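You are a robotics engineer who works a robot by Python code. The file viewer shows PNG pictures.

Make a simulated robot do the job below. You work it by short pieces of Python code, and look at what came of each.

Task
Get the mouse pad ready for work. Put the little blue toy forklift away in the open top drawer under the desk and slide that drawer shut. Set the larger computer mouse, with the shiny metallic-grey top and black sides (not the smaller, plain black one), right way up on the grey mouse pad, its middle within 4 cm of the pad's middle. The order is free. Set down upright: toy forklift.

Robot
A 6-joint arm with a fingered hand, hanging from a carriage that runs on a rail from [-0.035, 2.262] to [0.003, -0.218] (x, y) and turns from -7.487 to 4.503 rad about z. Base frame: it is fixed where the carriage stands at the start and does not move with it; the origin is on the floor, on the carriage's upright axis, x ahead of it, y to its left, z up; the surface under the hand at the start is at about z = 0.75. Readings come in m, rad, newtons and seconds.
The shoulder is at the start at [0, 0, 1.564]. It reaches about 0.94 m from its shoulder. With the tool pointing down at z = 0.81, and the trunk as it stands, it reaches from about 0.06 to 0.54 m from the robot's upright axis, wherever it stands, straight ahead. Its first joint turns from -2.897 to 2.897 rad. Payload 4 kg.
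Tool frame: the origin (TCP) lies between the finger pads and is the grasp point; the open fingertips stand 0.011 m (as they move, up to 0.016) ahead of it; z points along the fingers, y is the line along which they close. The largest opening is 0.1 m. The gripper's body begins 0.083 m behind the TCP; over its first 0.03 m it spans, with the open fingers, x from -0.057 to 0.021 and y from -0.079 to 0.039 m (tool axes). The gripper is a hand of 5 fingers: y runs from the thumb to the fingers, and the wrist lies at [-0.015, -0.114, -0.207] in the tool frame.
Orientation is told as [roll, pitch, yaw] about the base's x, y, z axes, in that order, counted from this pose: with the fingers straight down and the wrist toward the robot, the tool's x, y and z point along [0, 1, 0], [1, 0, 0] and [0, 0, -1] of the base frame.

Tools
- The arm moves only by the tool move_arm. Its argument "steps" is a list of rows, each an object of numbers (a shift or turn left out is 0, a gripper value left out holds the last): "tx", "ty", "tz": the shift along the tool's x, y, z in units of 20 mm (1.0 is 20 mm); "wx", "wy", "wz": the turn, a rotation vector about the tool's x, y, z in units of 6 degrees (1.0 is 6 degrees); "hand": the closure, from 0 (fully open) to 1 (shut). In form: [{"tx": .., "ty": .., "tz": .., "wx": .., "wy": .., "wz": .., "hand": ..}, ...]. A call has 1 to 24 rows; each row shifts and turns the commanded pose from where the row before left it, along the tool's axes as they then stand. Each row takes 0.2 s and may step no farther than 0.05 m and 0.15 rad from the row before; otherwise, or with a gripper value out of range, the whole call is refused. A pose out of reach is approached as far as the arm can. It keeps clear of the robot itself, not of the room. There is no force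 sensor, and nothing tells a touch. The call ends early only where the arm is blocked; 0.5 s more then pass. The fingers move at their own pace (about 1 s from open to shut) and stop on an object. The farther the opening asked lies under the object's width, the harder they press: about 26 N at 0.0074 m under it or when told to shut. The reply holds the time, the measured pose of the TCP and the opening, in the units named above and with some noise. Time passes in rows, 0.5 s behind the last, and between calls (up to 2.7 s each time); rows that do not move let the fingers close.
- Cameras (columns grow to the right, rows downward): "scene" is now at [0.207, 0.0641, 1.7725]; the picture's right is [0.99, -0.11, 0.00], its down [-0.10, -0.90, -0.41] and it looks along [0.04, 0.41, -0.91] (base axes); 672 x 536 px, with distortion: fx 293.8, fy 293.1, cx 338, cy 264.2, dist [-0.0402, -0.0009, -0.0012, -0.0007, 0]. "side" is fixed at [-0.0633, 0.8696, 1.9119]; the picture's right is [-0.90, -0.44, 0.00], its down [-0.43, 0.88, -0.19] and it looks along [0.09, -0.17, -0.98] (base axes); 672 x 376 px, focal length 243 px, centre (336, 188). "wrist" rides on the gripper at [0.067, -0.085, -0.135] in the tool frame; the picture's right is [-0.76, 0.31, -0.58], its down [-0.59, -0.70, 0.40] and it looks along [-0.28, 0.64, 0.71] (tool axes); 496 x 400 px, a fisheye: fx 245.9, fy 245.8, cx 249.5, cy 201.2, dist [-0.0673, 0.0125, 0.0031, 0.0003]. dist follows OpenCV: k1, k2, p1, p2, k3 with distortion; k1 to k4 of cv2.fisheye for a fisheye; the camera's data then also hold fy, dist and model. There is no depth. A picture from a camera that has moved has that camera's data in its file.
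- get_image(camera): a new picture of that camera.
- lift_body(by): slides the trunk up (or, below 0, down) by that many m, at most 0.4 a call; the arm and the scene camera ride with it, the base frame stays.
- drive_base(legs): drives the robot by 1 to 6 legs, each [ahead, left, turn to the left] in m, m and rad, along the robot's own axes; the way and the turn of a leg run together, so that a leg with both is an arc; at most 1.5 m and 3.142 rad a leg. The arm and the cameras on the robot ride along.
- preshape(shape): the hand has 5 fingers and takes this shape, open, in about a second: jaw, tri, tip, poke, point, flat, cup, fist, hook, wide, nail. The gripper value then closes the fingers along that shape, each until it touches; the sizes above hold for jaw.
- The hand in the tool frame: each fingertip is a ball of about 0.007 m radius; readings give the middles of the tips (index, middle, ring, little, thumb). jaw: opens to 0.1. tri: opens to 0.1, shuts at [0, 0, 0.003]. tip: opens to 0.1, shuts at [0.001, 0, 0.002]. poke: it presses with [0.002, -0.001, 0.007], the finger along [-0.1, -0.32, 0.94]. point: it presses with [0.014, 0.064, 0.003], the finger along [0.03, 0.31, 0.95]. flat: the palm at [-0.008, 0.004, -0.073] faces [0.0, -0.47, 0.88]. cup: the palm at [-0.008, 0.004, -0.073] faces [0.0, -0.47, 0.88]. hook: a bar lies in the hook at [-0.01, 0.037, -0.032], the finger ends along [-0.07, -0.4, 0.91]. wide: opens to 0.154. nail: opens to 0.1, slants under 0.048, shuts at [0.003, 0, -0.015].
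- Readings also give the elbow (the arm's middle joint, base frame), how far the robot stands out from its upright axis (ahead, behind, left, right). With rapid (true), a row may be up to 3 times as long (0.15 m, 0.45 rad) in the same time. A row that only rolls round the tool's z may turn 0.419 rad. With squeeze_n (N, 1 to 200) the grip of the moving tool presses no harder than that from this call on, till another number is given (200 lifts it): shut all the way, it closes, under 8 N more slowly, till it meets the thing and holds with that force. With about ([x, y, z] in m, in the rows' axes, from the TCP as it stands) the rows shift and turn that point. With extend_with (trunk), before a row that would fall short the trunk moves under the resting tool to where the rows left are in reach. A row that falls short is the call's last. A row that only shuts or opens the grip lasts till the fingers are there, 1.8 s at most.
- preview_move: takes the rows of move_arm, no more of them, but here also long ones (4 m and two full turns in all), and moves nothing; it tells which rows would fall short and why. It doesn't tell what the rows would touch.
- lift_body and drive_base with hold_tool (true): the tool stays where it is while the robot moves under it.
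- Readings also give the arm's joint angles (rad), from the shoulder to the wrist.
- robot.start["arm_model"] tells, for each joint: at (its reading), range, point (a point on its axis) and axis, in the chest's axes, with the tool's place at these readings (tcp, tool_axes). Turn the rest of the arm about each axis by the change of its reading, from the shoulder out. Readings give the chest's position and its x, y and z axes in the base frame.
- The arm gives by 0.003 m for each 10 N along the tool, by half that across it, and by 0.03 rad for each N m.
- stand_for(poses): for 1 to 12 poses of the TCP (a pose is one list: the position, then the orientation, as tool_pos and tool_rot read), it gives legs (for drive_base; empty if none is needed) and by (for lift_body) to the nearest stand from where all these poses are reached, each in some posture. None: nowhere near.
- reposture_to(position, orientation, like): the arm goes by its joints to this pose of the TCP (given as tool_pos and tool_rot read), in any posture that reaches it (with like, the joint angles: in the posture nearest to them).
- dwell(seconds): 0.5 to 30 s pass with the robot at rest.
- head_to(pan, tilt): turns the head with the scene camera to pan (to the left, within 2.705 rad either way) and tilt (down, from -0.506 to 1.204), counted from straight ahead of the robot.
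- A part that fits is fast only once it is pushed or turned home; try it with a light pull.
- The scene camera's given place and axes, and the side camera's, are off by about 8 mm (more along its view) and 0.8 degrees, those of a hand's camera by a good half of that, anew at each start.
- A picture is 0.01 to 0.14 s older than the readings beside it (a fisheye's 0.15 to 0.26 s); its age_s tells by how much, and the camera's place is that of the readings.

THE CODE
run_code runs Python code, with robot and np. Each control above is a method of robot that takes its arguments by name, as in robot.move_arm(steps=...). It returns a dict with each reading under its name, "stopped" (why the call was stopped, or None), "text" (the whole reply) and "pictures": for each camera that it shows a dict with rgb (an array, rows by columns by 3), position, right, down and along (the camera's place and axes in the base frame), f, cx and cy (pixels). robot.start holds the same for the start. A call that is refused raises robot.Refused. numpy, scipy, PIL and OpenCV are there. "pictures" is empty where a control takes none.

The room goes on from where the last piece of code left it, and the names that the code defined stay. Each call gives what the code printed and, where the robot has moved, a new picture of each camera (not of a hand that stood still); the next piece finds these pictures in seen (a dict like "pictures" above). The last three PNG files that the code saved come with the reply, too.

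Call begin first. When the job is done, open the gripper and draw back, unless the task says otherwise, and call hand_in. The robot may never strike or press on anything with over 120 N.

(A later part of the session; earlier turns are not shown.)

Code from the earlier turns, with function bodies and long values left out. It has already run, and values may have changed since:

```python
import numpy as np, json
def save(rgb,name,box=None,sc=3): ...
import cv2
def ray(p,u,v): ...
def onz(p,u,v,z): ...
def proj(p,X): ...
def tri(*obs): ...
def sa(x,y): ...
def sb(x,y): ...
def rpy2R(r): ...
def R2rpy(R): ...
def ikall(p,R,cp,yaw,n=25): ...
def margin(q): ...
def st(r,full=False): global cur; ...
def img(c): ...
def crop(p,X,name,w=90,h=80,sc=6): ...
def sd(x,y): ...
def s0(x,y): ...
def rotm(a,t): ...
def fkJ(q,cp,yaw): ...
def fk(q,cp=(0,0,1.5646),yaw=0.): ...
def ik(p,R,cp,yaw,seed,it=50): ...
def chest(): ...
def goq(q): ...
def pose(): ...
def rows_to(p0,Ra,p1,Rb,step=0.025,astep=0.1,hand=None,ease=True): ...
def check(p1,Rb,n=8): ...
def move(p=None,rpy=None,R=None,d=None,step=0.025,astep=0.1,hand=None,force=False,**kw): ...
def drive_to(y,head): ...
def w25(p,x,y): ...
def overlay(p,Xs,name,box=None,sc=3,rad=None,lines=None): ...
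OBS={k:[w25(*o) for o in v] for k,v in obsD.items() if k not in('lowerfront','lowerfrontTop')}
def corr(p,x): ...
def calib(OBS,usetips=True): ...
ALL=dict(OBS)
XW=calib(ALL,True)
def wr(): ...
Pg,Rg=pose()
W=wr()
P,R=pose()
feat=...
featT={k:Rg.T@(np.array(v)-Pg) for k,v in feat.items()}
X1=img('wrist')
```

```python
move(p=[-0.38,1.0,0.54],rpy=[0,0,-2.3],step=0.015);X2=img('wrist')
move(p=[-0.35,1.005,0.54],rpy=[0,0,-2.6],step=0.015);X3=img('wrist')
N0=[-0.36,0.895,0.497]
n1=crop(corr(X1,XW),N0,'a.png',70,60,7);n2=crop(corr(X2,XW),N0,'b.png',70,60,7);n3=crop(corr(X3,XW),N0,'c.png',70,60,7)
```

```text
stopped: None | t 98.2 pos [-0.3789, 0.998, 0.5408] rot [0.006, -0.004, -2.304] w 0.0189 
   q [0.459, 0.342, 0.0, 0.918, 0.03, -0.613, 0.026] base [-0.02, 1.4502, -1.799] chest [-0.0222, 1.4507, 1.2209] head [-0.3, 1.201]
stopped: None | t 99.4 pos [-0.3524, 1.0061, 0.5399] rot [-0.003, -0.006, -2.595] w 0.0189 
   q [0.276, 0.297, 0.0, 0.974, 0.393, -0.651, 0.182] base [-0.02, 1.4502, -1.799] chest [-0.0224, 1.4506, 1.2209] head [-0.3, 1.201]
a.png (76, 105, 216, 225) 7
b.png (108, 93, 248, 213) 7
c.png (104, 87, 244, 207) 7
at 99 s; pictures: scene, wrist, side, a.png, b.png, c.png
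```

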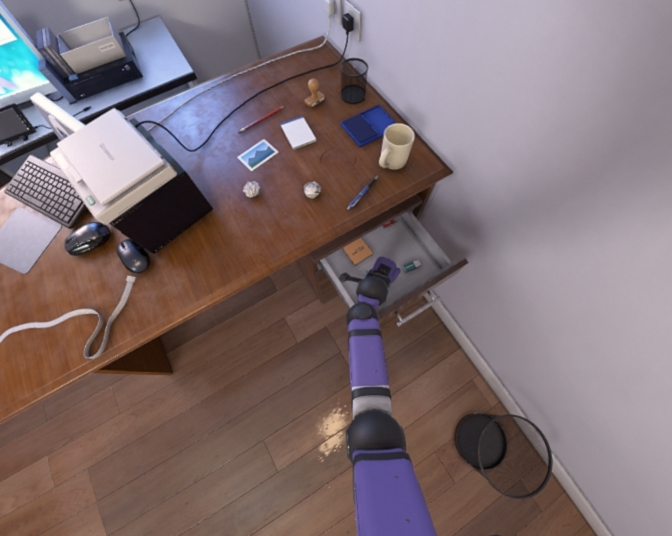

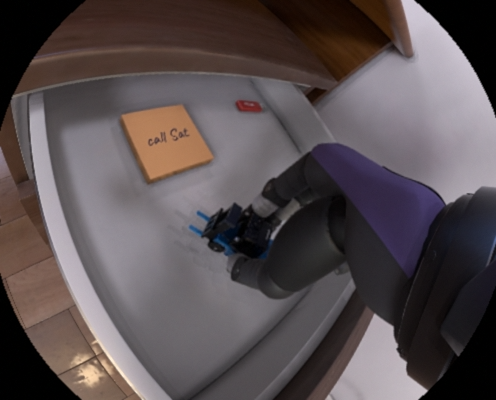

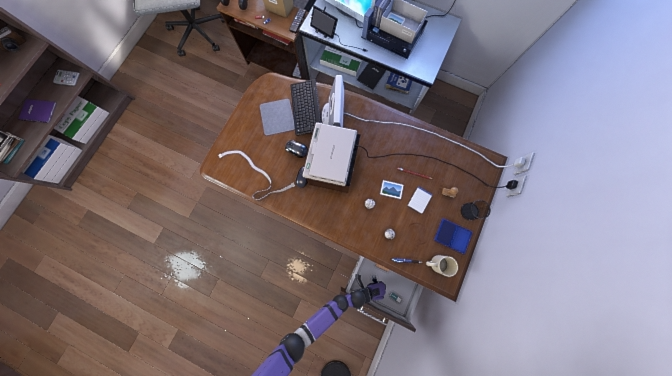

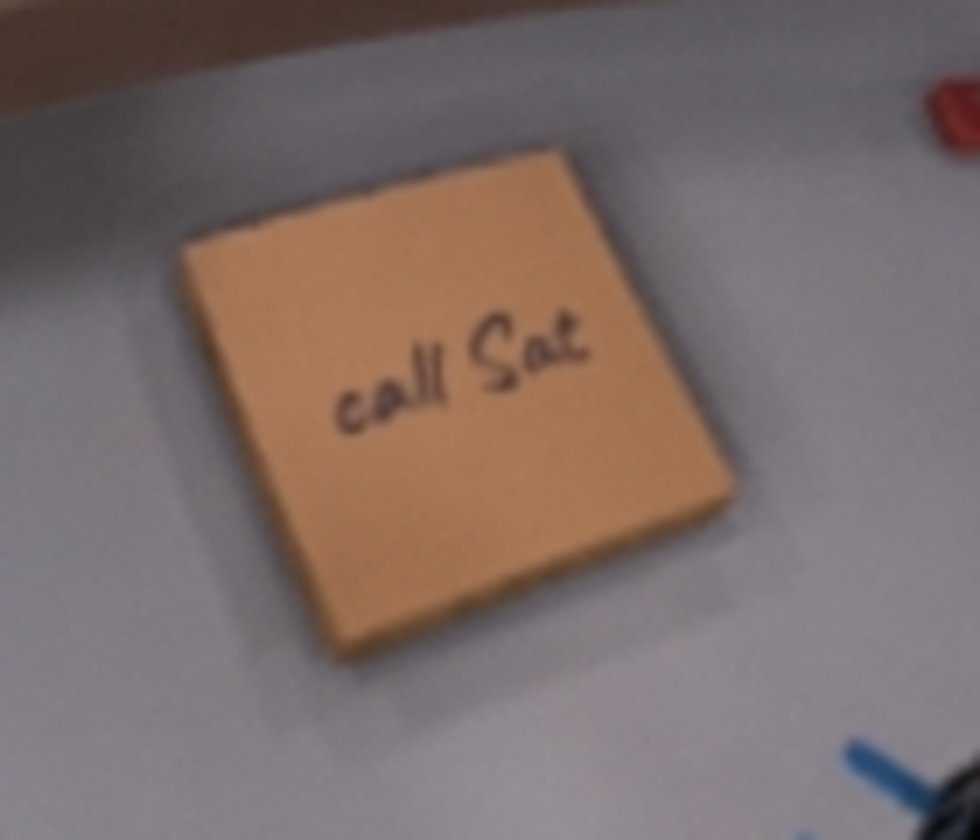

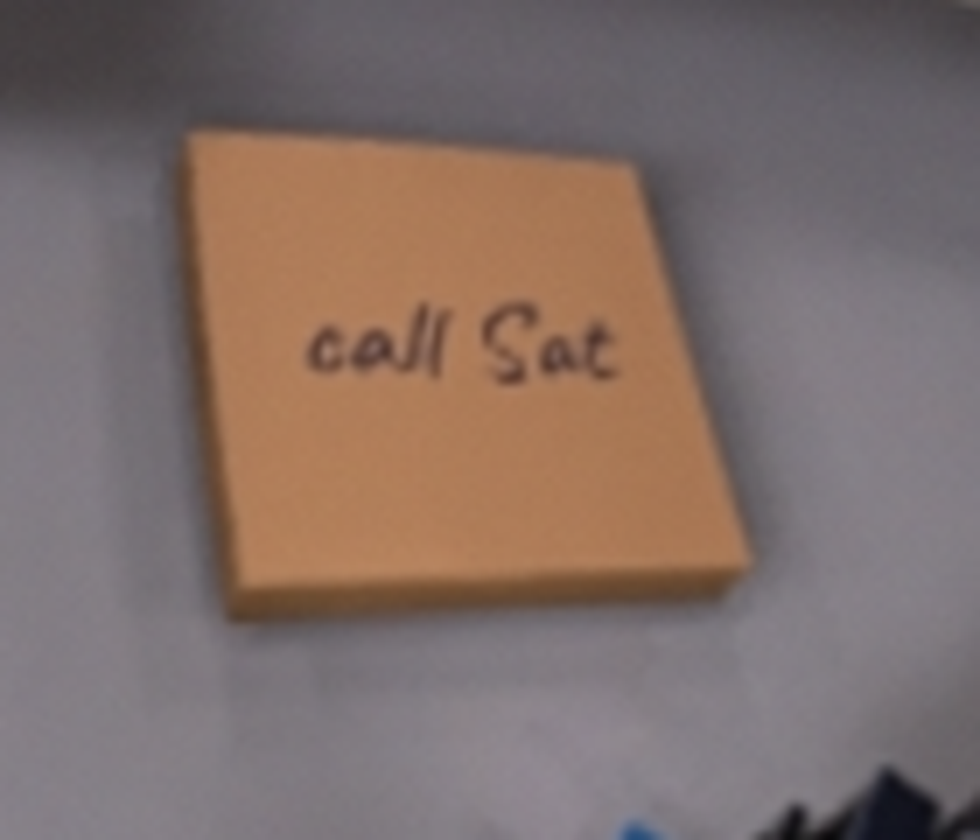

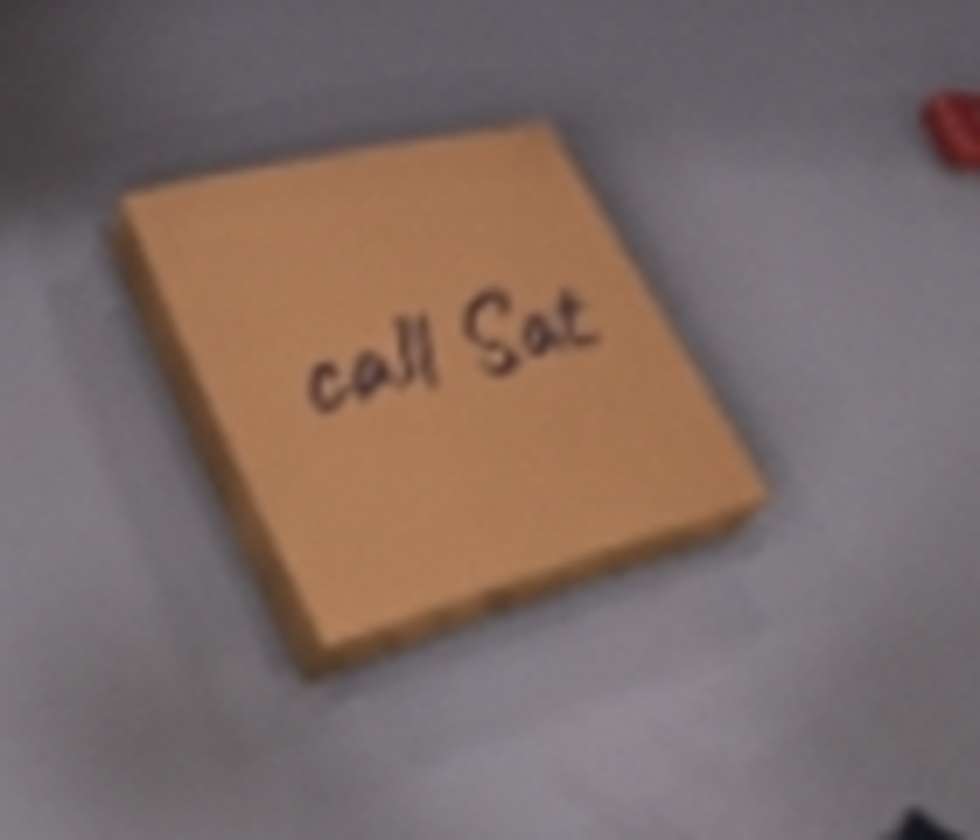

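```python
def raw(o,p): return (p,o[1],o[2])
new={'noteTL':[(183,250),(187,131),(120,200)],'noteTR':[(563,148),(636,163),(551,119)],'noteBR':[(740,488),(753,566),(772,495)],'noteBL':[(342,648),(238,590),(326,650)],'noteBLlow':[(338,668),(230,622),(308,685)]}
for k,v in new.items():
    ALL[k]=OBS[k]+[raw(n1(*v[0]),X1),raw(n2(*v[1]),X2),raw(n3(*v[2]),X3)]
    print(k,tri(*[(corr(p,XW),u,v_) for p,u,v_ in ALL[k]]), tri(n1(*v[0]),n2(*v[1]),n3(*v[2])))
XW2=calib(ALL,True)
```

```text
noteTL (array([-0.3177,  0.8468,  0.4994]), [0.0009, 0.0006, 0.0013, 0.0021, 0.0021, 0.001, 0.002, 0.0027, 0.0014]) (array([-0.3132,  0.8529,  0.5065]), [0.0006, 0.0001, 0.0005])
noteTR (array([-0.394 ,  0.8436,  0.5008]), [0.0005, 0.0022, 0.0038, 0.0017, 0.0021, 0.0023, 0.0013, 0.002, 0.0019]) (array([-0.3892,  0.8469,  0.5053]), [0.0009, 0.0003, 0.0011])
noteBR (array([-0.3972,  0.9181,  0.4995]), [0.0008, 0.001, 0.0028, 0.0024, 0.001, 0.0003, 0.0013, 0.0013, 0.0009]) (array([-0.3936,  0.9201,  0.5032]), [0.0006, 0.0008, 0.0012])
noteBL (array([-0.3215,  0.9216,  0.4963]), [0.0017, 0.0009, 0.0013, 0.0008, 0.0019, 0.0016, 0.002, 0.0024, 0.0009]) (array([-0.3166,  0.9257,  0.5056]), [0.0004, 0.0008, 0.0012])
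noteBLlow (array([-0.3234,  0.9215,  0.4882]), [0.0019, 0.0012, 0.0015, 0.0025, 0.0023, 0.003, 0.0034, 0.0018]) (array([-0.3183,  0.9245,  0.4943]), [0.0005, 0.0004, 0.0007])
x [-0.0037  0.0087  0.0012 -0.0026  0.0032 -0.0121] sd [0.0018 0.0019 0.0015 0.0009 0.0007 0.001 ] rms 1.2896490317059295
noteTL [-0.3165  0.8468  0.4992] [0.001  0.002  0.0025]
noteTR [-0.3932  0.8429  0.4999] [0.0016 0.0021 0.0025]
noteBR [-0.3958  0.9188  0.5004] [0.0012 0.0011 0.0019]
noteBL [-0.3209  0.9219  0.4966] [0.0009 0.0013 0.0024]
noteBLlow [-0.3223  0.9216  0.4879] [0.0011 0.0013 0.0027]
eraser [-0.4756  1.0239  0.5014] [0.0019 0.0011 0.0027]
red [-0.5053  0.8496  0.5014] [0.0033 0.003  0.0037]
pedtop [-0.6046  0.8768  0.6027] [0.004  0.0031 0.0029]
post1 [-0.3424  1.1301  0.5137] [0.0012 0.0009 0.0025]
post2 [-0.475   1.1278  0.5129] [0.0031 0.0014 0.0037]
hend1 [-0.3242  1.1672  0.5137] [0.001  0.0007 0.0027]
hend2 [-0.4918  1.1642  0.5161] [0.0026 0.001  0.0039]
frontIn [-0.1964  1.1121  0.5701] [0.0006 0.0006 0.0016]
frontOut [-0.1973  1.1282  0.5689] [0.0007 0.0008 0.0017]
deskc [-0.6506  0.9007  0.7426] [0.0038 0.0022 0.0019]
frontFarOut [-0.6099  1.125   0.5752] [0.0055 0.0019 0.0043]
frontFarIn [-0.6092  1.1115  0.5769] [0.0051 0.0018 0.0041]
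floorFar [-0.5634  1.0896  0.4993] [0.0047 0.0013 0.005 ]
pedNear [-0.1915  0.8703  0.5938] [0.0011 0.0026 0.0023]
hubF [0.4793 0.4868 0.7605] [0.0007 0.0015 0.0024]
hubR [0.4484 0.4865 0.7597] [0.0006 0.0016 0.0024]
forkL [0.5032 0.4805 0.7537] [0.0007 0.0015 0.0025]
forkR [0.5036 0.467  0.7541] [0.0007 0.0018 0.0026]
rooftext [0.4599 0.4739 0.7912] [0.0006 0.0016 0.0022]
mastR [0.4905 0.4658 0.788 ] [0.0007 0.0016 0.0022]
roofRR [0.4568 0.4649 0.7905] [0.0006 0.002  0.0023]
roofRL [0.4577 0.4825 0.7883] [0.0008 0.0023 0.0027]
dotL [0.4439 0.4782 0.7758] [0.0007 0.0016 0.0024]
dotR [0.4448 0.4717 0.7768] [0.0008 0.0021 0.0031]
rearLowL [0.4372 0.4832 0.7599] [0.0008 0.0023 0.0027]
padA [0.4841 0.5874 0.7506] [0.0007 0.0007 0.0021]
padB [0.593  0.4531 0.7493] [0.0013 0.002  0.0027]
padC [0.4723 0.36   0.7557] [0.001  0.0042 0.0035]
flower [ 0.5831 -0.3412  0.7934] [0.0038 0.0311 0.0071]
plug [-0.0772 -0.6609  0.7353] [0.042  0.0893 0.0211]
boxlabel [ 0.9013 -0.1691  0.671 ] [0.0128 0.0267 0.011 ]
key [0.3374 0.4953 0.7668] [0.0014 0.0019 0.0028]
at 99 s; pictures: none, as the robot has not moved
```

```python
move(p=[-0.355,1.003,0.518],rpy=[0,0,-2.6],step=0.008)
ref=img('wrist')
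def shift(a,b,box=(186,205,245,256)):
    g=lambda p:cv2.GaussianBlur(np.asarray(p['rgb'])[...,0].astype(np.float32),(0,0),0.8)
    A=g(a);B=g(b);x0,y0,x1,y1=box
    T=A[y0:y1,x0:x1];M=cv2.matchTemplate(B[y0-8:y1+8,x0-8:x1+8],T,cv2.TM_CCOEFF_NORMED)
    j,i=np.unravel_index(M.argmax(),M.shape)
    f=lambda m,c,p:0.5*(m-p)/(m-2*c+p)
    try: return np.round([i-8+f(M[j,i-1],M[j,i],M[j,i+1]),j-8+f(M[j-1,i],M[j,i],M[j+1,i])],2),round(float(M.max()),3)
    except Exception: return np.array([i-8,j-8]),float(M.max())
z0=cur['tool_pos'][2]
for k in range(5):
    r=robot.move_arm(steps=[{'tz':0.1},{}]);cur=r
    w=img('wrist');s,c=shift(ref,w)
    print(k,r['stopped'],r['tool_pos'],round(z0-0.002*(k+1),4),r['tool_rot'],r['gripper_width'],[r['fingertips'][i] for i in (0,1,4)],s,c)
    if np.abs(s).max()>0.7: break
save(w['rgb'],'a.png',(150,160,320,320),6)
```

```text
stopped: None | t 100.5 pos [-0.3532, 1.0026, 0.5166] rot [-0.001, 0.009, -2.602] w 0.0183 
   q [0.284, 0.356, 0.0, 0.813, 0.361, -0.569, 0.234] base [-0.02, 1.4502, -1.799] chest [-0.0223, 1.4507, 1.2209] head [-0.3, 1.201]
0 None [-0.354, 1.0025, 0.5148] 0.5146 [-0.001, 0.008, -2.602] 0.0183 [[0.008, 0.0153, 0.0035], [-0.0095, 0.0167, 0.0035], [0.0013, -0.0173, 0.0035]] [0.1  0.52] 0.992
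1 None [-0.354, 1.0031, 0.5141] 0.5126 [-0.001, 0.008, -2.602] 0.0183 [[0.008, 0.0153, 0.0035], [-0.0095, 0.0167, 0.0035], [0.0013, -0.0173, 0.0035]] [0.05 0.52] 0.991
2 None [-0.3544, 1.0033, 0.5111] 0.5106 [-0.001, 0.008, -2.602] 0.0183 [[0.008, 0.0153, 0.0035], [-0.0095, 0.0167, 0.0035], [0.0013, -0.0173, 0.0035]] [0.02 0.52] 0.984
3 None [-0.3554, 1.0025, 0.5092] 0.5086 [-0.001, 0.008, -2.602] 0.0185 [[0.008, 0.0153, 0.0035], [-0.0095, 0.0167, 0.0027], [0.0001, -0.0166, 0.0029]] [-0.02  0.54] 0.986
4 None [-0.3546, 1.0026, 0.5076] 0.5066 [-0.001, 0.008, -2.602] 0.0185 [[0.008, 0.0153, 0.0035], [-0.0095, 0.0167, 0.0027], [-0.0012, -0.0171, 0.0032]] [0.25 1.7 ] 0.979
at 104 s; pictures: scene, wrist, side, a.png
```

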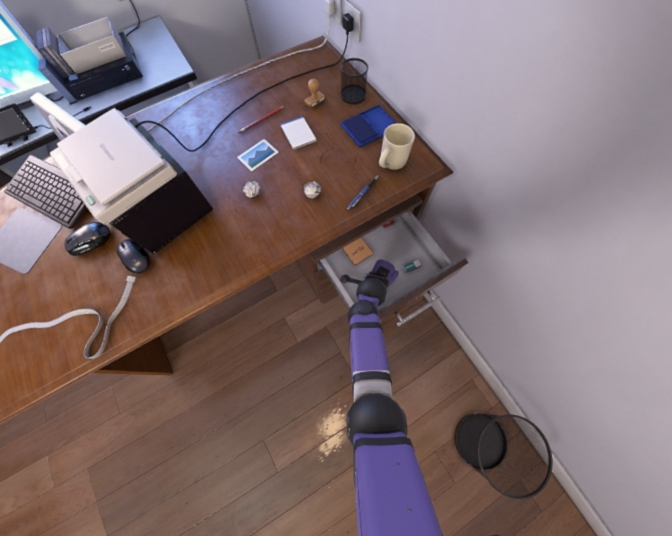

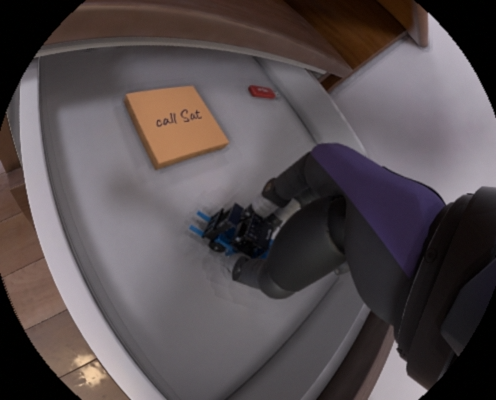

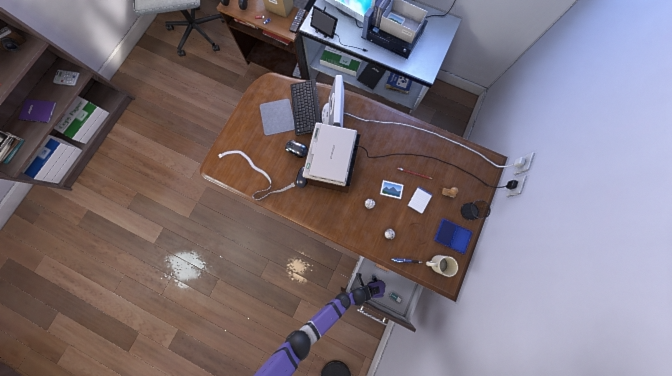

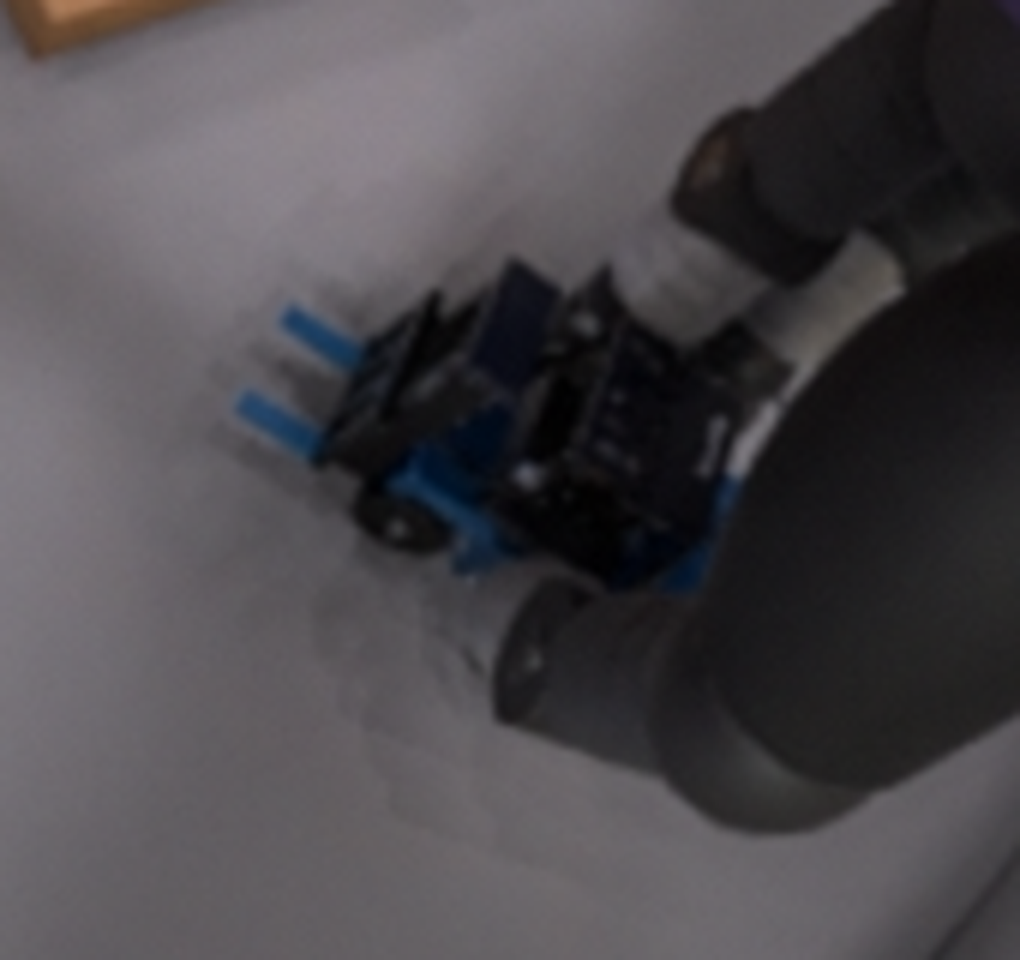

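```python
r=robot.move_arm(steps=[{'tz':0.07},{}]);cur=r
w=img('wrist');s,c=shift(ref,w)
print(r['stopped'],r['tool_pos'],r['tool_rot'],r['gripper_width'],[r['fingertips'][i] for i in (0,1,4)],s,c)
save(w['rgb'],'a.png',(150,160,320,320),6)
```

```text
None [-0.3547, 1.0025, 0.5071] [-0.001, 0.008, -2.602] 0.0185 [[0.008, 0.0153, 0.0035], [-0.0095, 0.0167, 0.0027], [0.0002, -0.0165, 0.0027]] [0.48 1.55] 0.977
at 105 s; pictures: scene, wrist, side, a.png
```

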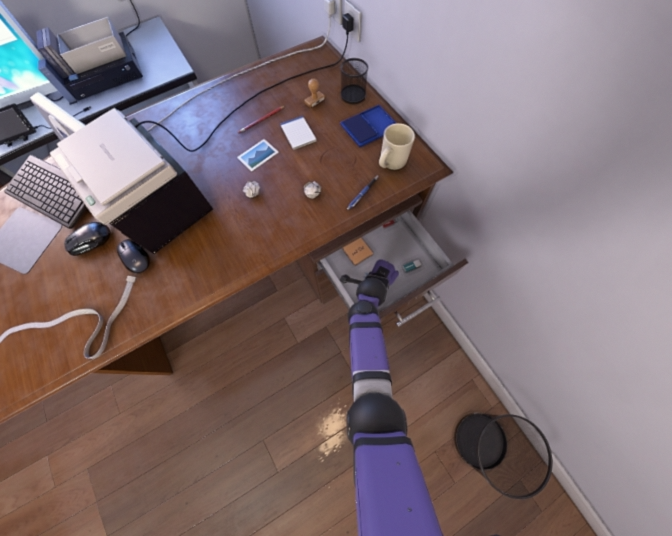

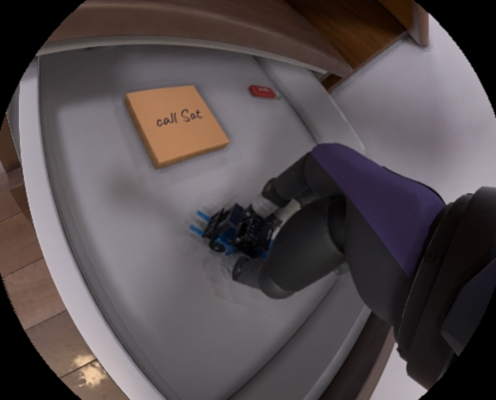

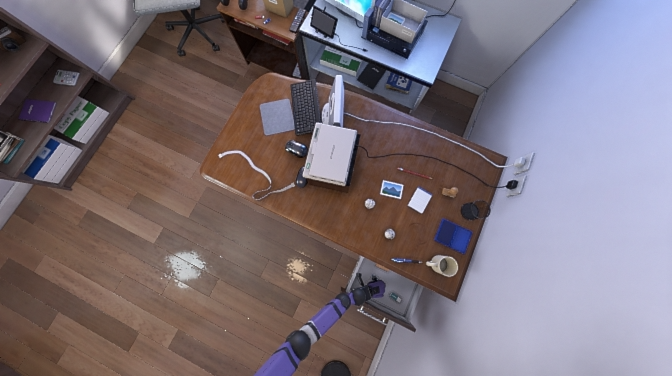

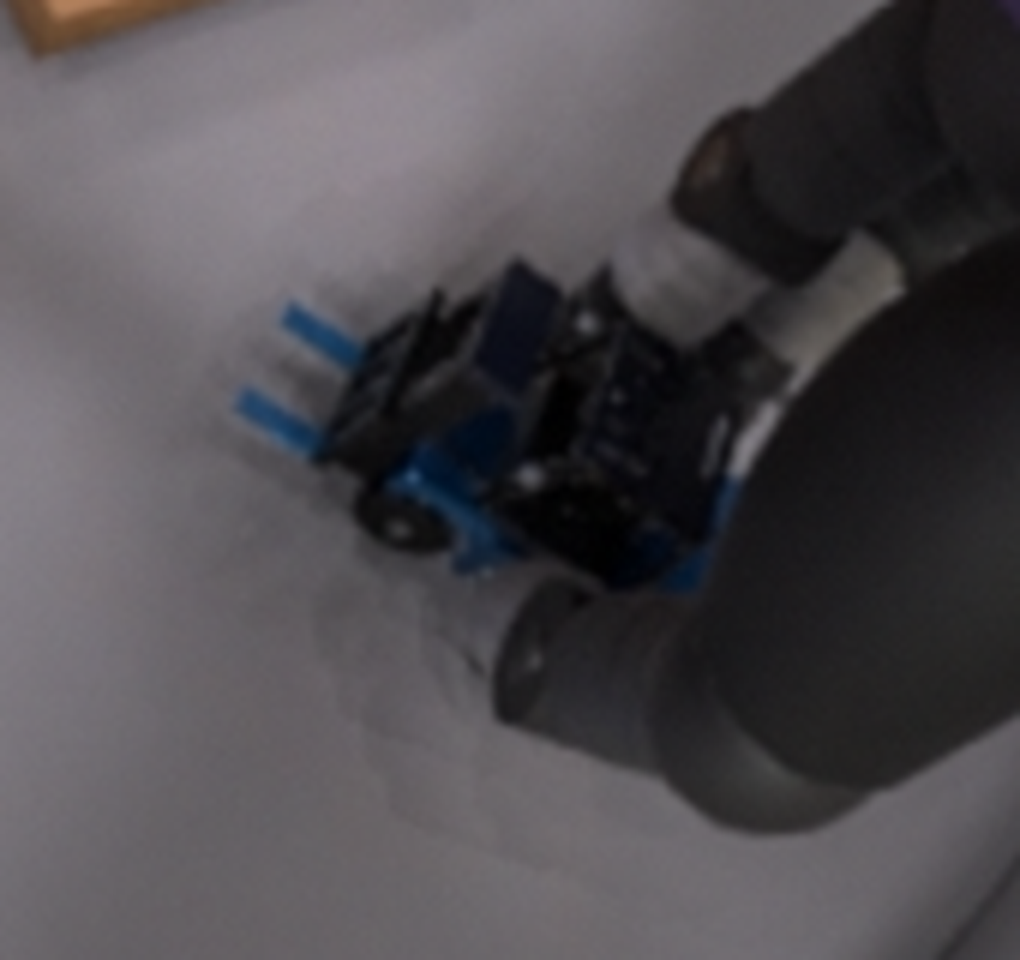

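```python
r=st(robot.move_arm(steps=[{'hand':0.8},{'hand':0.75},{'hand':0.68},{'hand':0.58},{'hand':0.45},{}]))
w=img('wrist');save(w['rgb'],'a.png',(150,160,320,320),6)
move(d=[0,0,0.05],step=0.008)
move(p=[-0.36,1.04,0.62],step=0.02)
Y1=wr();crop(Y1,[-0.355,1.0,0.51],'b.png',50,50,10)
```

```text
stopped: None | t 107.2 pos [-0.3551, 1.0021, 0.5056] rot [-0.001, 0.008, -2.602] w 0.0558 
   q [0.288, 0.382, 0.0, 0.731, 0.346, -0.515, 0.253] base [-0.02, 1.4502, -1.799] chest [-0.0224, 1.4506, 1.2209] head [-0.3, 1.201]
stopped: None | t 109.2 pos [-0.3538, 1.0032, 0.5548] rot [-0.001, 0.008, -2.602] w 0.0558 
   q [0.278, 0.293, 0.0, 1.037, 0.412, -0.717, 0.161] base [-0.02, 1.4502, -1.799] chest [-0.0224, 1.4506, 1.2209] head [-0.3, 1.201]
stopped: None | t 110.5 pos [-0.3598, 1.0391, 0.6224] rot [-0.001, 0.008, -2.602] w 0.0558 
   q [0.314, 0.173, 0.0, 1.415, 0.503, -0.948, -0.014] base [-0.02, 1.4502, -1.799] chest [-0.0224, 1.4505, 1.2209] head [-0.3, 1.201]
b.png (121, 186, 221, 286) 10
at 110 s; pictures: scene, wrist, side, a.png, b.png
```

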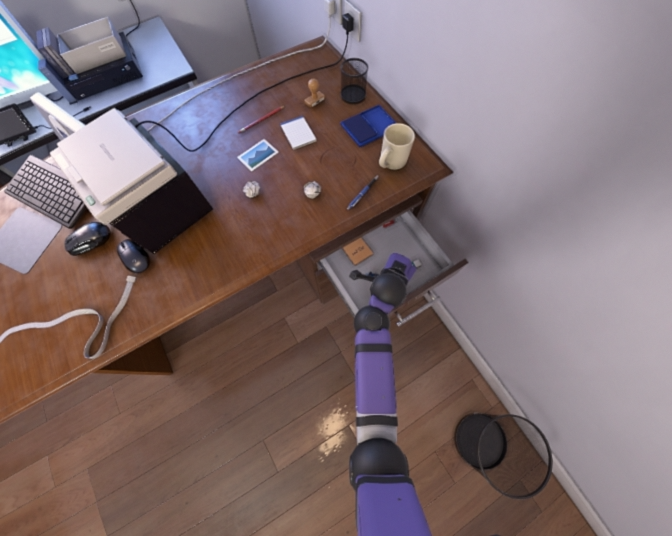

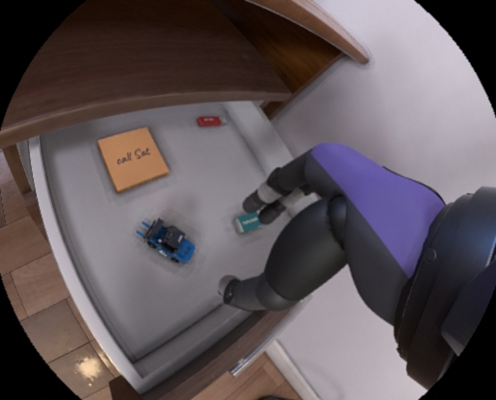

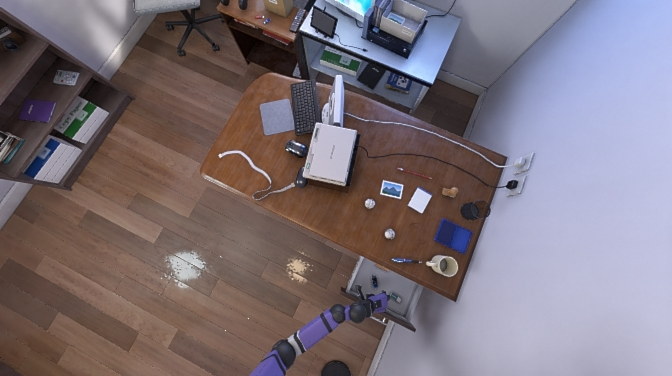

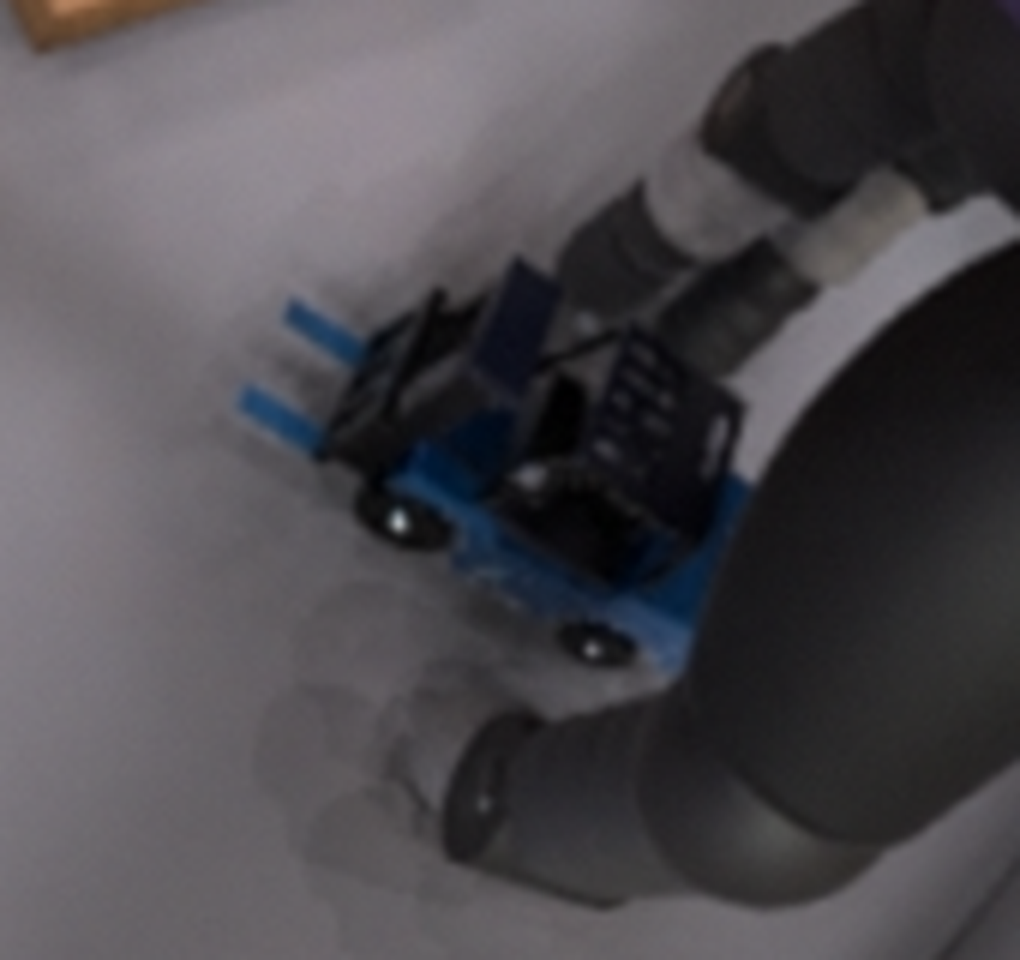

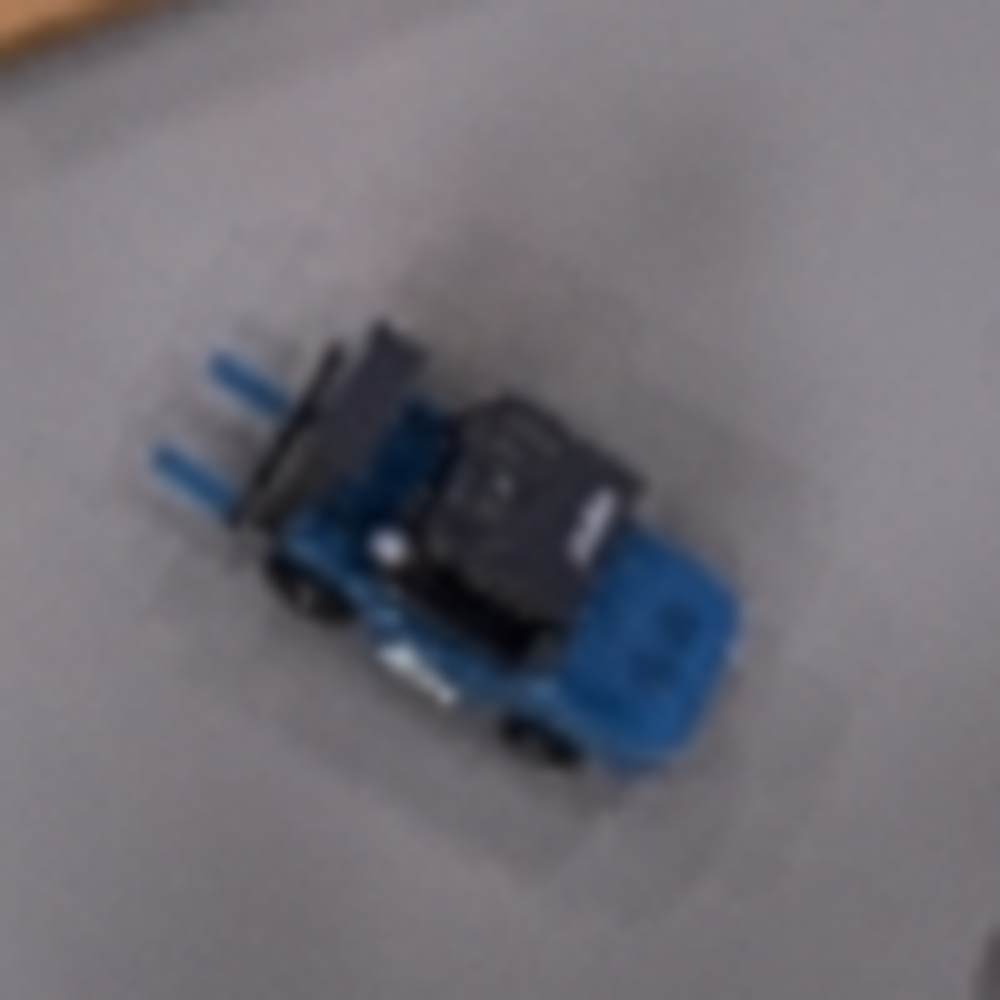

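```python
seedD=np.array([0.8,0.5,0,0.8,-0.8,-0.7,-0.3])
for tilt in (0.2,0.3,0.4):
  for cy in (1.45,1.55,1.65):
    for cz in (1.0,1.06,1.12):
        q=seedD.copy();ms=[];es=[];q6=[]
        for y in np.linspace(1.22,0.91,8):
            q,e=ik(np.array([-0.40,y,0.50]),rpy2R([0,-tilt,-np.pi/2]),[-0.023,cy,cz],-1.8,q);ms.append(margin(q));es.append(e);q6.append(q[5])
        if max(es)<1e-3: print(tilt,cy,cz,round(min(ms),2),round(max(q6),2),q.round(2))
```

```text
at 110 s; pictures: none, as the robot has not moved
```

```python
for th in (-np.pi/2,-1.8):
 for tilt in (0.0,0.2,0.35):
  for cy in (1.5,1.6,1.7):
    for cz in (1.0,1.1,1.2):
        q=seedD.copy();ms=[];es=[]
        for y in np.linspace(0.91,1.22,6):
            q,e=ik(np.array([-0.39,y,0.50]),rpy2R([0,-tilt,th]),[-0.023,cy,cz],-1.8,q);ms.append(margin(q) if e<1e-3 else -1)
        if sum(m>0 for m in ms)>=4: print(round(th,2),tilt,cy,cz,np.round(ms,2),q.round(2))
```

```text
-1.57 0.0 1.5 1.0 [ 0.56  0.57  0.33  0.1  -1.   -1.  ] [ 1.14  0.39  0.    1.49 -1.47 -0.92  0.52]
-1.57 0.2 1.5 1.0 [ 0.69  0.53  0.35  0.16 -1.   -1.  ] [ 1.23  0.31  0.    1.5  -1.47 -0.73  0.32]
-1.57 0.35 1.5 1.0 [ 0.68  0.52  0.36  0.19  0.02 -1.  ] [ 1.29  0.28  0.    1.45 -1.47 -0.58  0.19]
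-1.8 0.0 1.5 1.0 [ 0.81  0.79  0.55  0.3   0.05 -1.  ] [ 1.11  0.29  0.    1.64 -1.47 -1.    0.63]
-1.8 0.0 1.6 1.0 [-1.    0.5   0.92  0.7   0.45  0.2 ] [ 0.87  0.36  0.    1.5  -1.26 -1.07  0.47]
-1.8 0.2 1.5 1.0 [ 0.95  0.79  0.6   0.4   0.19 -1.  ] [ 1.2   0.18  0.    1.68 -1.47 -0.79  0.39]
-1.8 0.2 1.5 1.1 [0.2  0.8  0.83 0.68 0.52 0.34] [ 1.18  0.12  0.    1.38 -1.13 -0.7  -0.08]
-1.8 0.2 1.7 1.0 [-1.   -1.    0.32  0.88  0.83  0.65] [ 0.7   0.37  0.    1.37 -0.82 -0.84  0.16]
-1.8 0.35 1.5 1.0 [0.94 0.79 0.63 0.45 0.26 0.06] [ 1.27  0.13  0.    1.66 -1.41 -0.62  0.25]
-1.8 0.35 1.5 1.1 [0.24 0.79 0.79 0.65 0.48 0.3 ] [ 1.25  0.11  0.    1.31 -1.16 -0.52 -0.17]
-1.8 0.35 1.7 1.0 [-1.   -1.    0.51  0.94  0.83  0.67] [ 0.74  0.3   0.    1.39 -0.8  -0.66  0.1 ]
at 110 s; pictures: none, as the robot has not moved
```

```python
best=[]
for th in (-np.pi/2,-1.65):
  for cy in (1.5,1.53,1.56,1.59):
    for cz in (0.99,1.02,1.05,1.08):
        q=seedD.copy();ms=[]
        for y in np.linspace(0.915,1.21,5):
            q,e=ik(np.array([-0.39,y,0.50]),rpy2R([0,-0.35,th]),[-0.023,cy,cz],-1.8,q);ms.append(margin(q) if e<1e-3 else -1)
        best.append((round(min(ms),2),round(th,2),cy,cz,np.round(ms,2).tolist()))
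for b in sorted(best,reverse=True)[:10]: print(b)
move(p=[-0.37,1.12,0.64],step=0.025)
r=st(robot.preshape(shape='jaw'))
r=st(robot.move_arm(steps=[{'hand':1.0},{}],squeeze_n=20));print(r['fingertips'])
```

```text
(np.float64(0.09), -1.65, 1.56, 0.99, [0.52, 0.7, 0.51, 0.3, 0.09])
(np.float64(0.08), -1.65, 1.53, 1.02, [0.57, 0.67, 0.49, 0.29, 0.08])
(np.float64(0.07), -1.65, 1.5, 1.05, [0.58, 0.65, 0.47, 0.28, 0.07])
(np.float64(0.01), -1.57, 1.53, 1.02, [0.33, 0.59, 0.41, 0.21, 0.01])
(np.float64(0.01), -1.57, 1.5, 1.05, [0.36, 0.58, 0.4, 0.2, 0.01])
(np.float64(0.0), -1.65, 1.53, 0.99, [0.75, 0.62, 0.43, 0.22, 0.0])
(-1, -1.57, 1.59, 1.08, [-1, -1, -1, -1, -1])
(-1, -1.57, 1.59, 1.05, [-1.0, -1.0, 0.61, 0.44, 0.25])
(-1, -1.57, 1.59, 1.02, [-1, -1, -1, -1, -1])
(-1, -1.57, 1.59, 0.99, [-1.0, 0.69, 0.5, 0.31, 0.1])
stopped: None | t 111.7 pos [-0.371, 1.1205, 0.6389] rot [-0.001, 0.008, -2.602] w 0.0558 
   q [0.483, 0.007, 0.0, 1.67, 0.377, -1.031, -0.065] base [-0.02, 1.4502, -1.799] chest [-0.0224, 1.4505, 1.2209] head [-0.3, 1.201]
stopped: None | t 112.6 pos [-0.3709, 1.1204, 0.6386] rot [-0.001, 0.008, -2.602] w 0.0999 
   q [0.482, 0.009, 0.0, 1.669, 0.38, -1.031, -0.066] base [-0.02, 1.4502, -1.799] chest [-0.0224, 1.4506, 1.2209] head [-0.3, 1.201]
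stopped: None | t 116.7 pos [-0.3709, 1.1205, 0.6386] rot [-0.001, 0.008, -2.602] w 0.0 
   q [0.482, 0.009, 0.0, 1.669, 0.38, -1.031, -0.066] base [-0.02, 1.4502, -1.799] chest [-0.0224, 1.4506, 1.2209] head [-0.3, 1.201]
[[0.0071, 0.003, 0.0008], [-0.0116, 0.0009, 0.0025], [-0.0269, 0.0044, 0.0012], [-0.0429, 0.0062, -0.0121], [-0.0017, -0.003, 0.0017]]
at 117 s; pictures: scene, wrist, side
```

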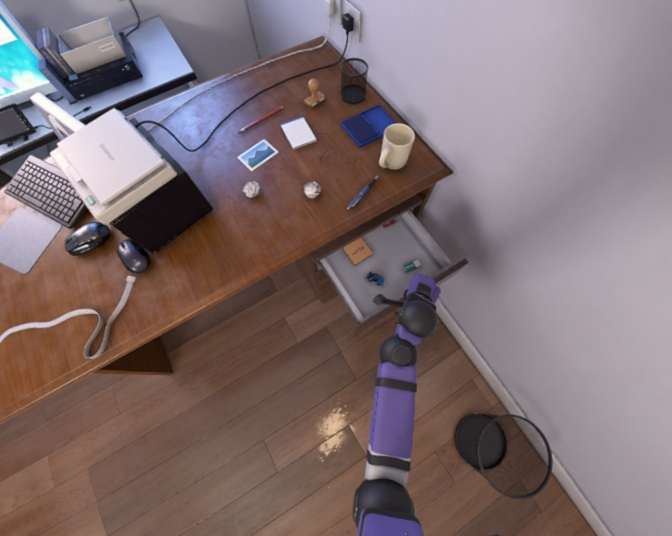

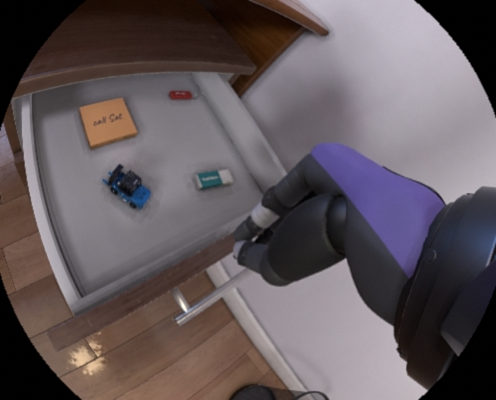

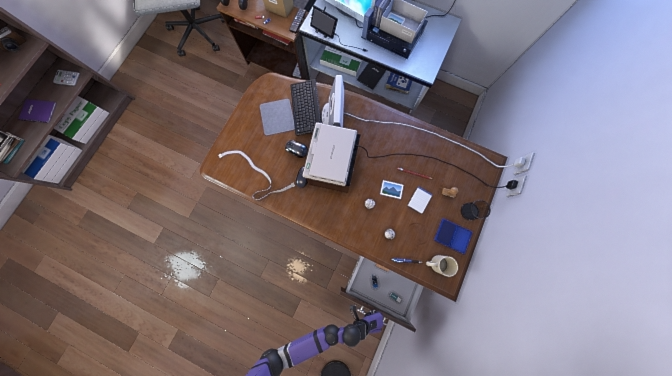

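```python
drive_to(1.58,chest()[1])
RP=[0,-0.35,-1.60]
move(p=[-0.39,1.235,0.63],rpy=RP)
st(robot.lift_body(by=-0.13))
print(check(np.array([-0.39,1.05,0.50]),rpy2R(RP)))
Z1=wr();save(Z1['rgb'],'a.png',None,2.5)
P,R=pose();tips=np.array(cur['fingertips']);print(P+tips@R.T)
overlay(Z1,None,'a.png',None,2.5,None,[[[-0.324,1.1672,0.514],[-0.492,1.1645,0.515]],[[-0.197,1.128,0.569],[-0.61,1.125,0.573]]])
```

```text
stopped: None | t 118.3 pos [-0.3723, 1.2497, 0.6389] rot [-0.001, 0.008, -2.602] w 0.0 
   q [0.482, 0.009, 0.0, 1.669, 0.38, -1.031, -0.066] base [-0.0254, 1.5749, -1.796] chest [-0.0242, 1.5787, 1.2203] head [-0.3, 1.201]
stopped: None | t 120.9 pos [-0.3907, 1.235, 0.6309] rot [0.002, -0.354, -1.599] w 0.0 
   q [1.112, 0.279, 0.0, 1.098, -1.197, -0.51, -0.213] base [-0.0265, 1.5824, -1.796] chest [-0.0241, 1.5791, 1.2203] head [-0.3, 1.201]
stopped: None | t 123.0 pos [-0.3911, 1.2352, 0.5008] rot [0.001, -0.354, -1.601] w 0.0 
   q [1.11, 0.281, 0.0, 1.094, -1.196, -0.51, -0.215] base [-0.0265, 1.5824, -1.796] chest [-0.0252, 1.5801, 1.0918] head [-0.3, 1.201]
(np.float64(4.8175235748389254e-05), np.float64(0.33101420234405854), array([ 0.697 ,  0.6076,  0.    ,  0.5661, -0.7538, -0.3023, -0.3208]))
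[[-0.3869  1.2295  0.5018]
 [-0.4016  1.233   0.4982]
 [-0.4181  1.2315  0.5012]
 [-0.434   1.2349  0.5143]
 [-0.392   1.237   0.4995]]
at 123 s; pictures: scene, wrist, side, a.png
```

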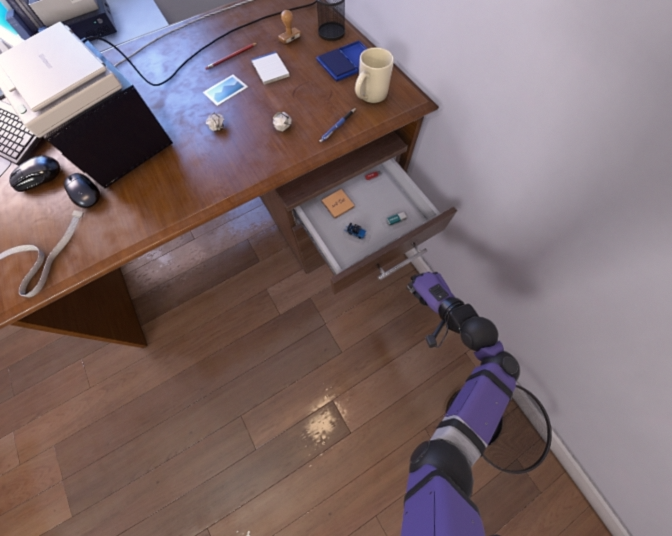

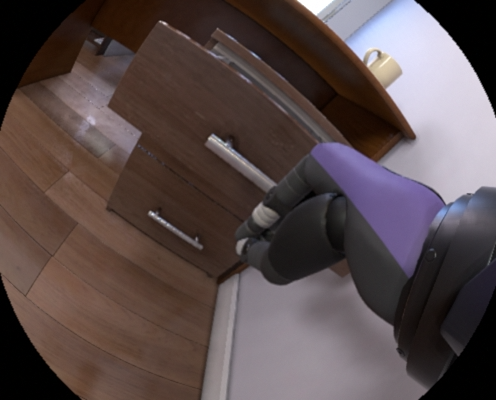

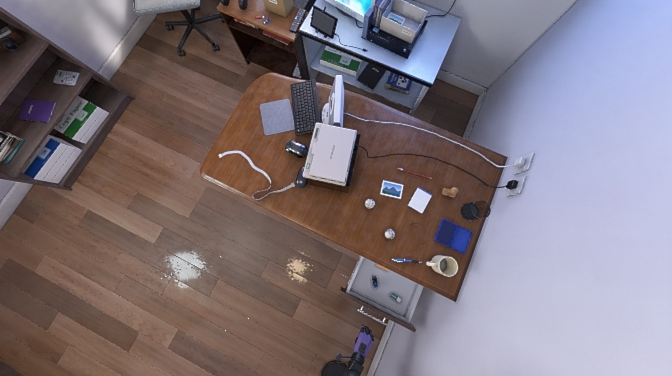

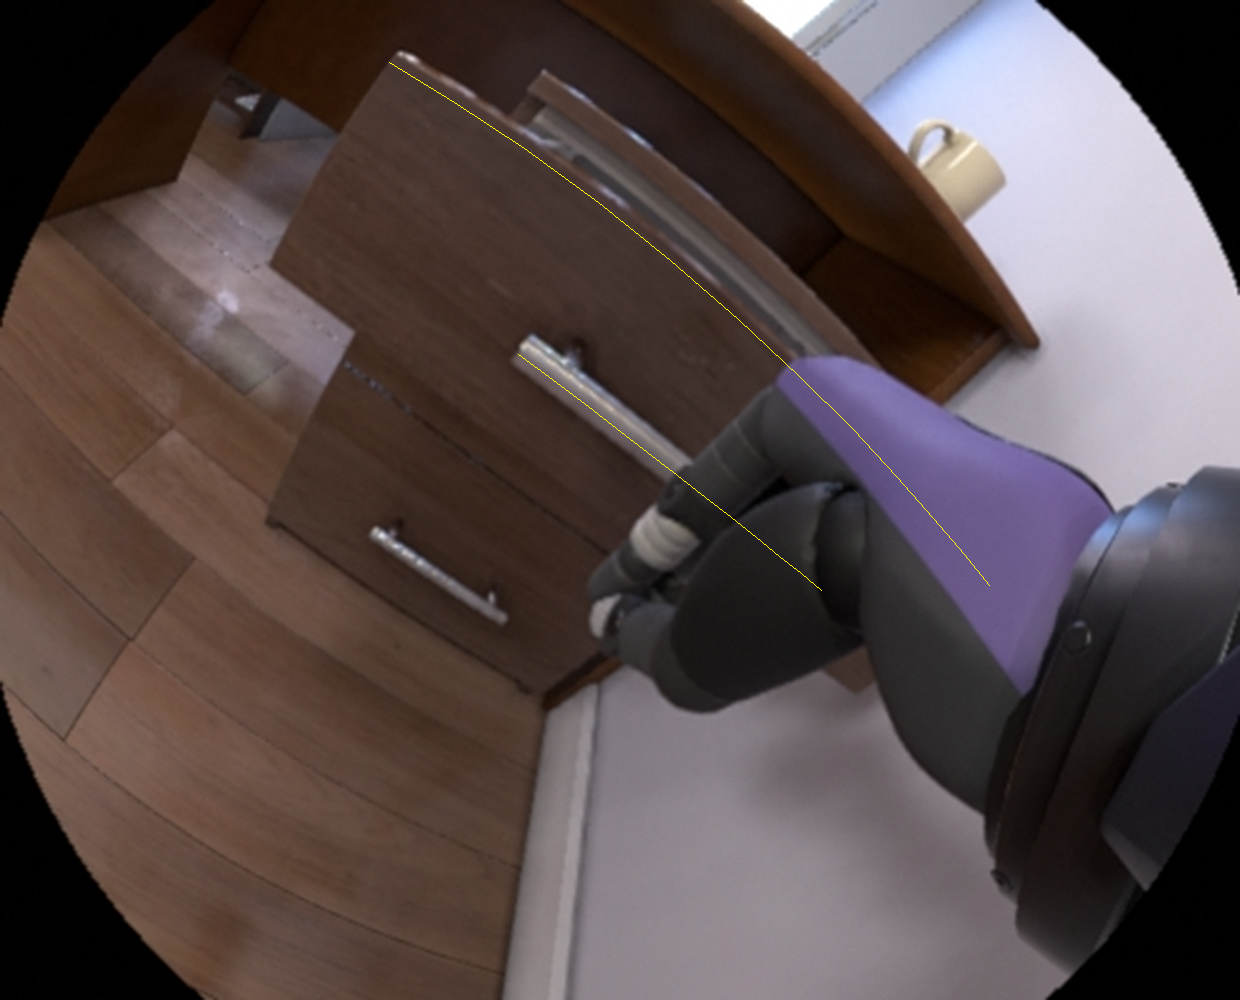

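```python
st(robot.lift_body(by=-0.03,hold_tool=True))
move(p=[-0.39,1.225,0.488],rpy=RP,step=0.012)
move(p=[-0.39,1.13,0.488],rpy=RP,step=0.006)
print(cur['fingertips'])
Z2=wr();save(Z2['rgb'],'a.png',None,2.5)
Sx=img('scene');crop(Sx,[-0.4,1.02,0.53],'b.png',100,90,5)
```

```text
stopped: None | t 123.9 pos [-0.3915, 1.2347, 0.4994] rot [0.001, -0.354, -1.603] w 0.0 
   q [1.115, 0.267, 0.0, 1.227, -1.264, -0.55, -0.086] base [-0.0265, 1.5824, -1.796] chest [-0.0238, 1.5795, 1.0613] head [-0.3, 1.201]
stopped: None | t 124.8 pos [-0.3893, 1.2247, 0.4893] rot [-0.005, -0.35, -1.599] w 0.0 
   q [1.084, 0.269, 0.0, 1.183, -1.204, -0.538, -0.138] base [-0.0265, 1.5824, -1.796] chest [-0.0233, 1.5792, 1.0634] head [-0.3, 1.201]
stopped: None | t 128.4 pos [-0.389, 1.1334, 0.4872] rot [0.003, -0.349, -1.597] w 0.0 
   q [0.867, 0.391, 0.0, 0.997, -0.976, -0.48, -0.178] base [-0.0265, 1.5824, -1.796] chest [-0.0234, 1.5796, 1.0634] head [-0.3, 1.201]
[[0.0044, 0.0056, 0.001], [-0.0096, 0.001, 0.0027], [-0.0269, 0.0044, 0.0012], [-0.0429, 0.0062, -0.0121], [-0.0012, -0.0031, 0.0014]]
b.png (274, 129, 474, 309) 5
at 128 s; pictures: scene, wrist, side, a.png, b.png
```

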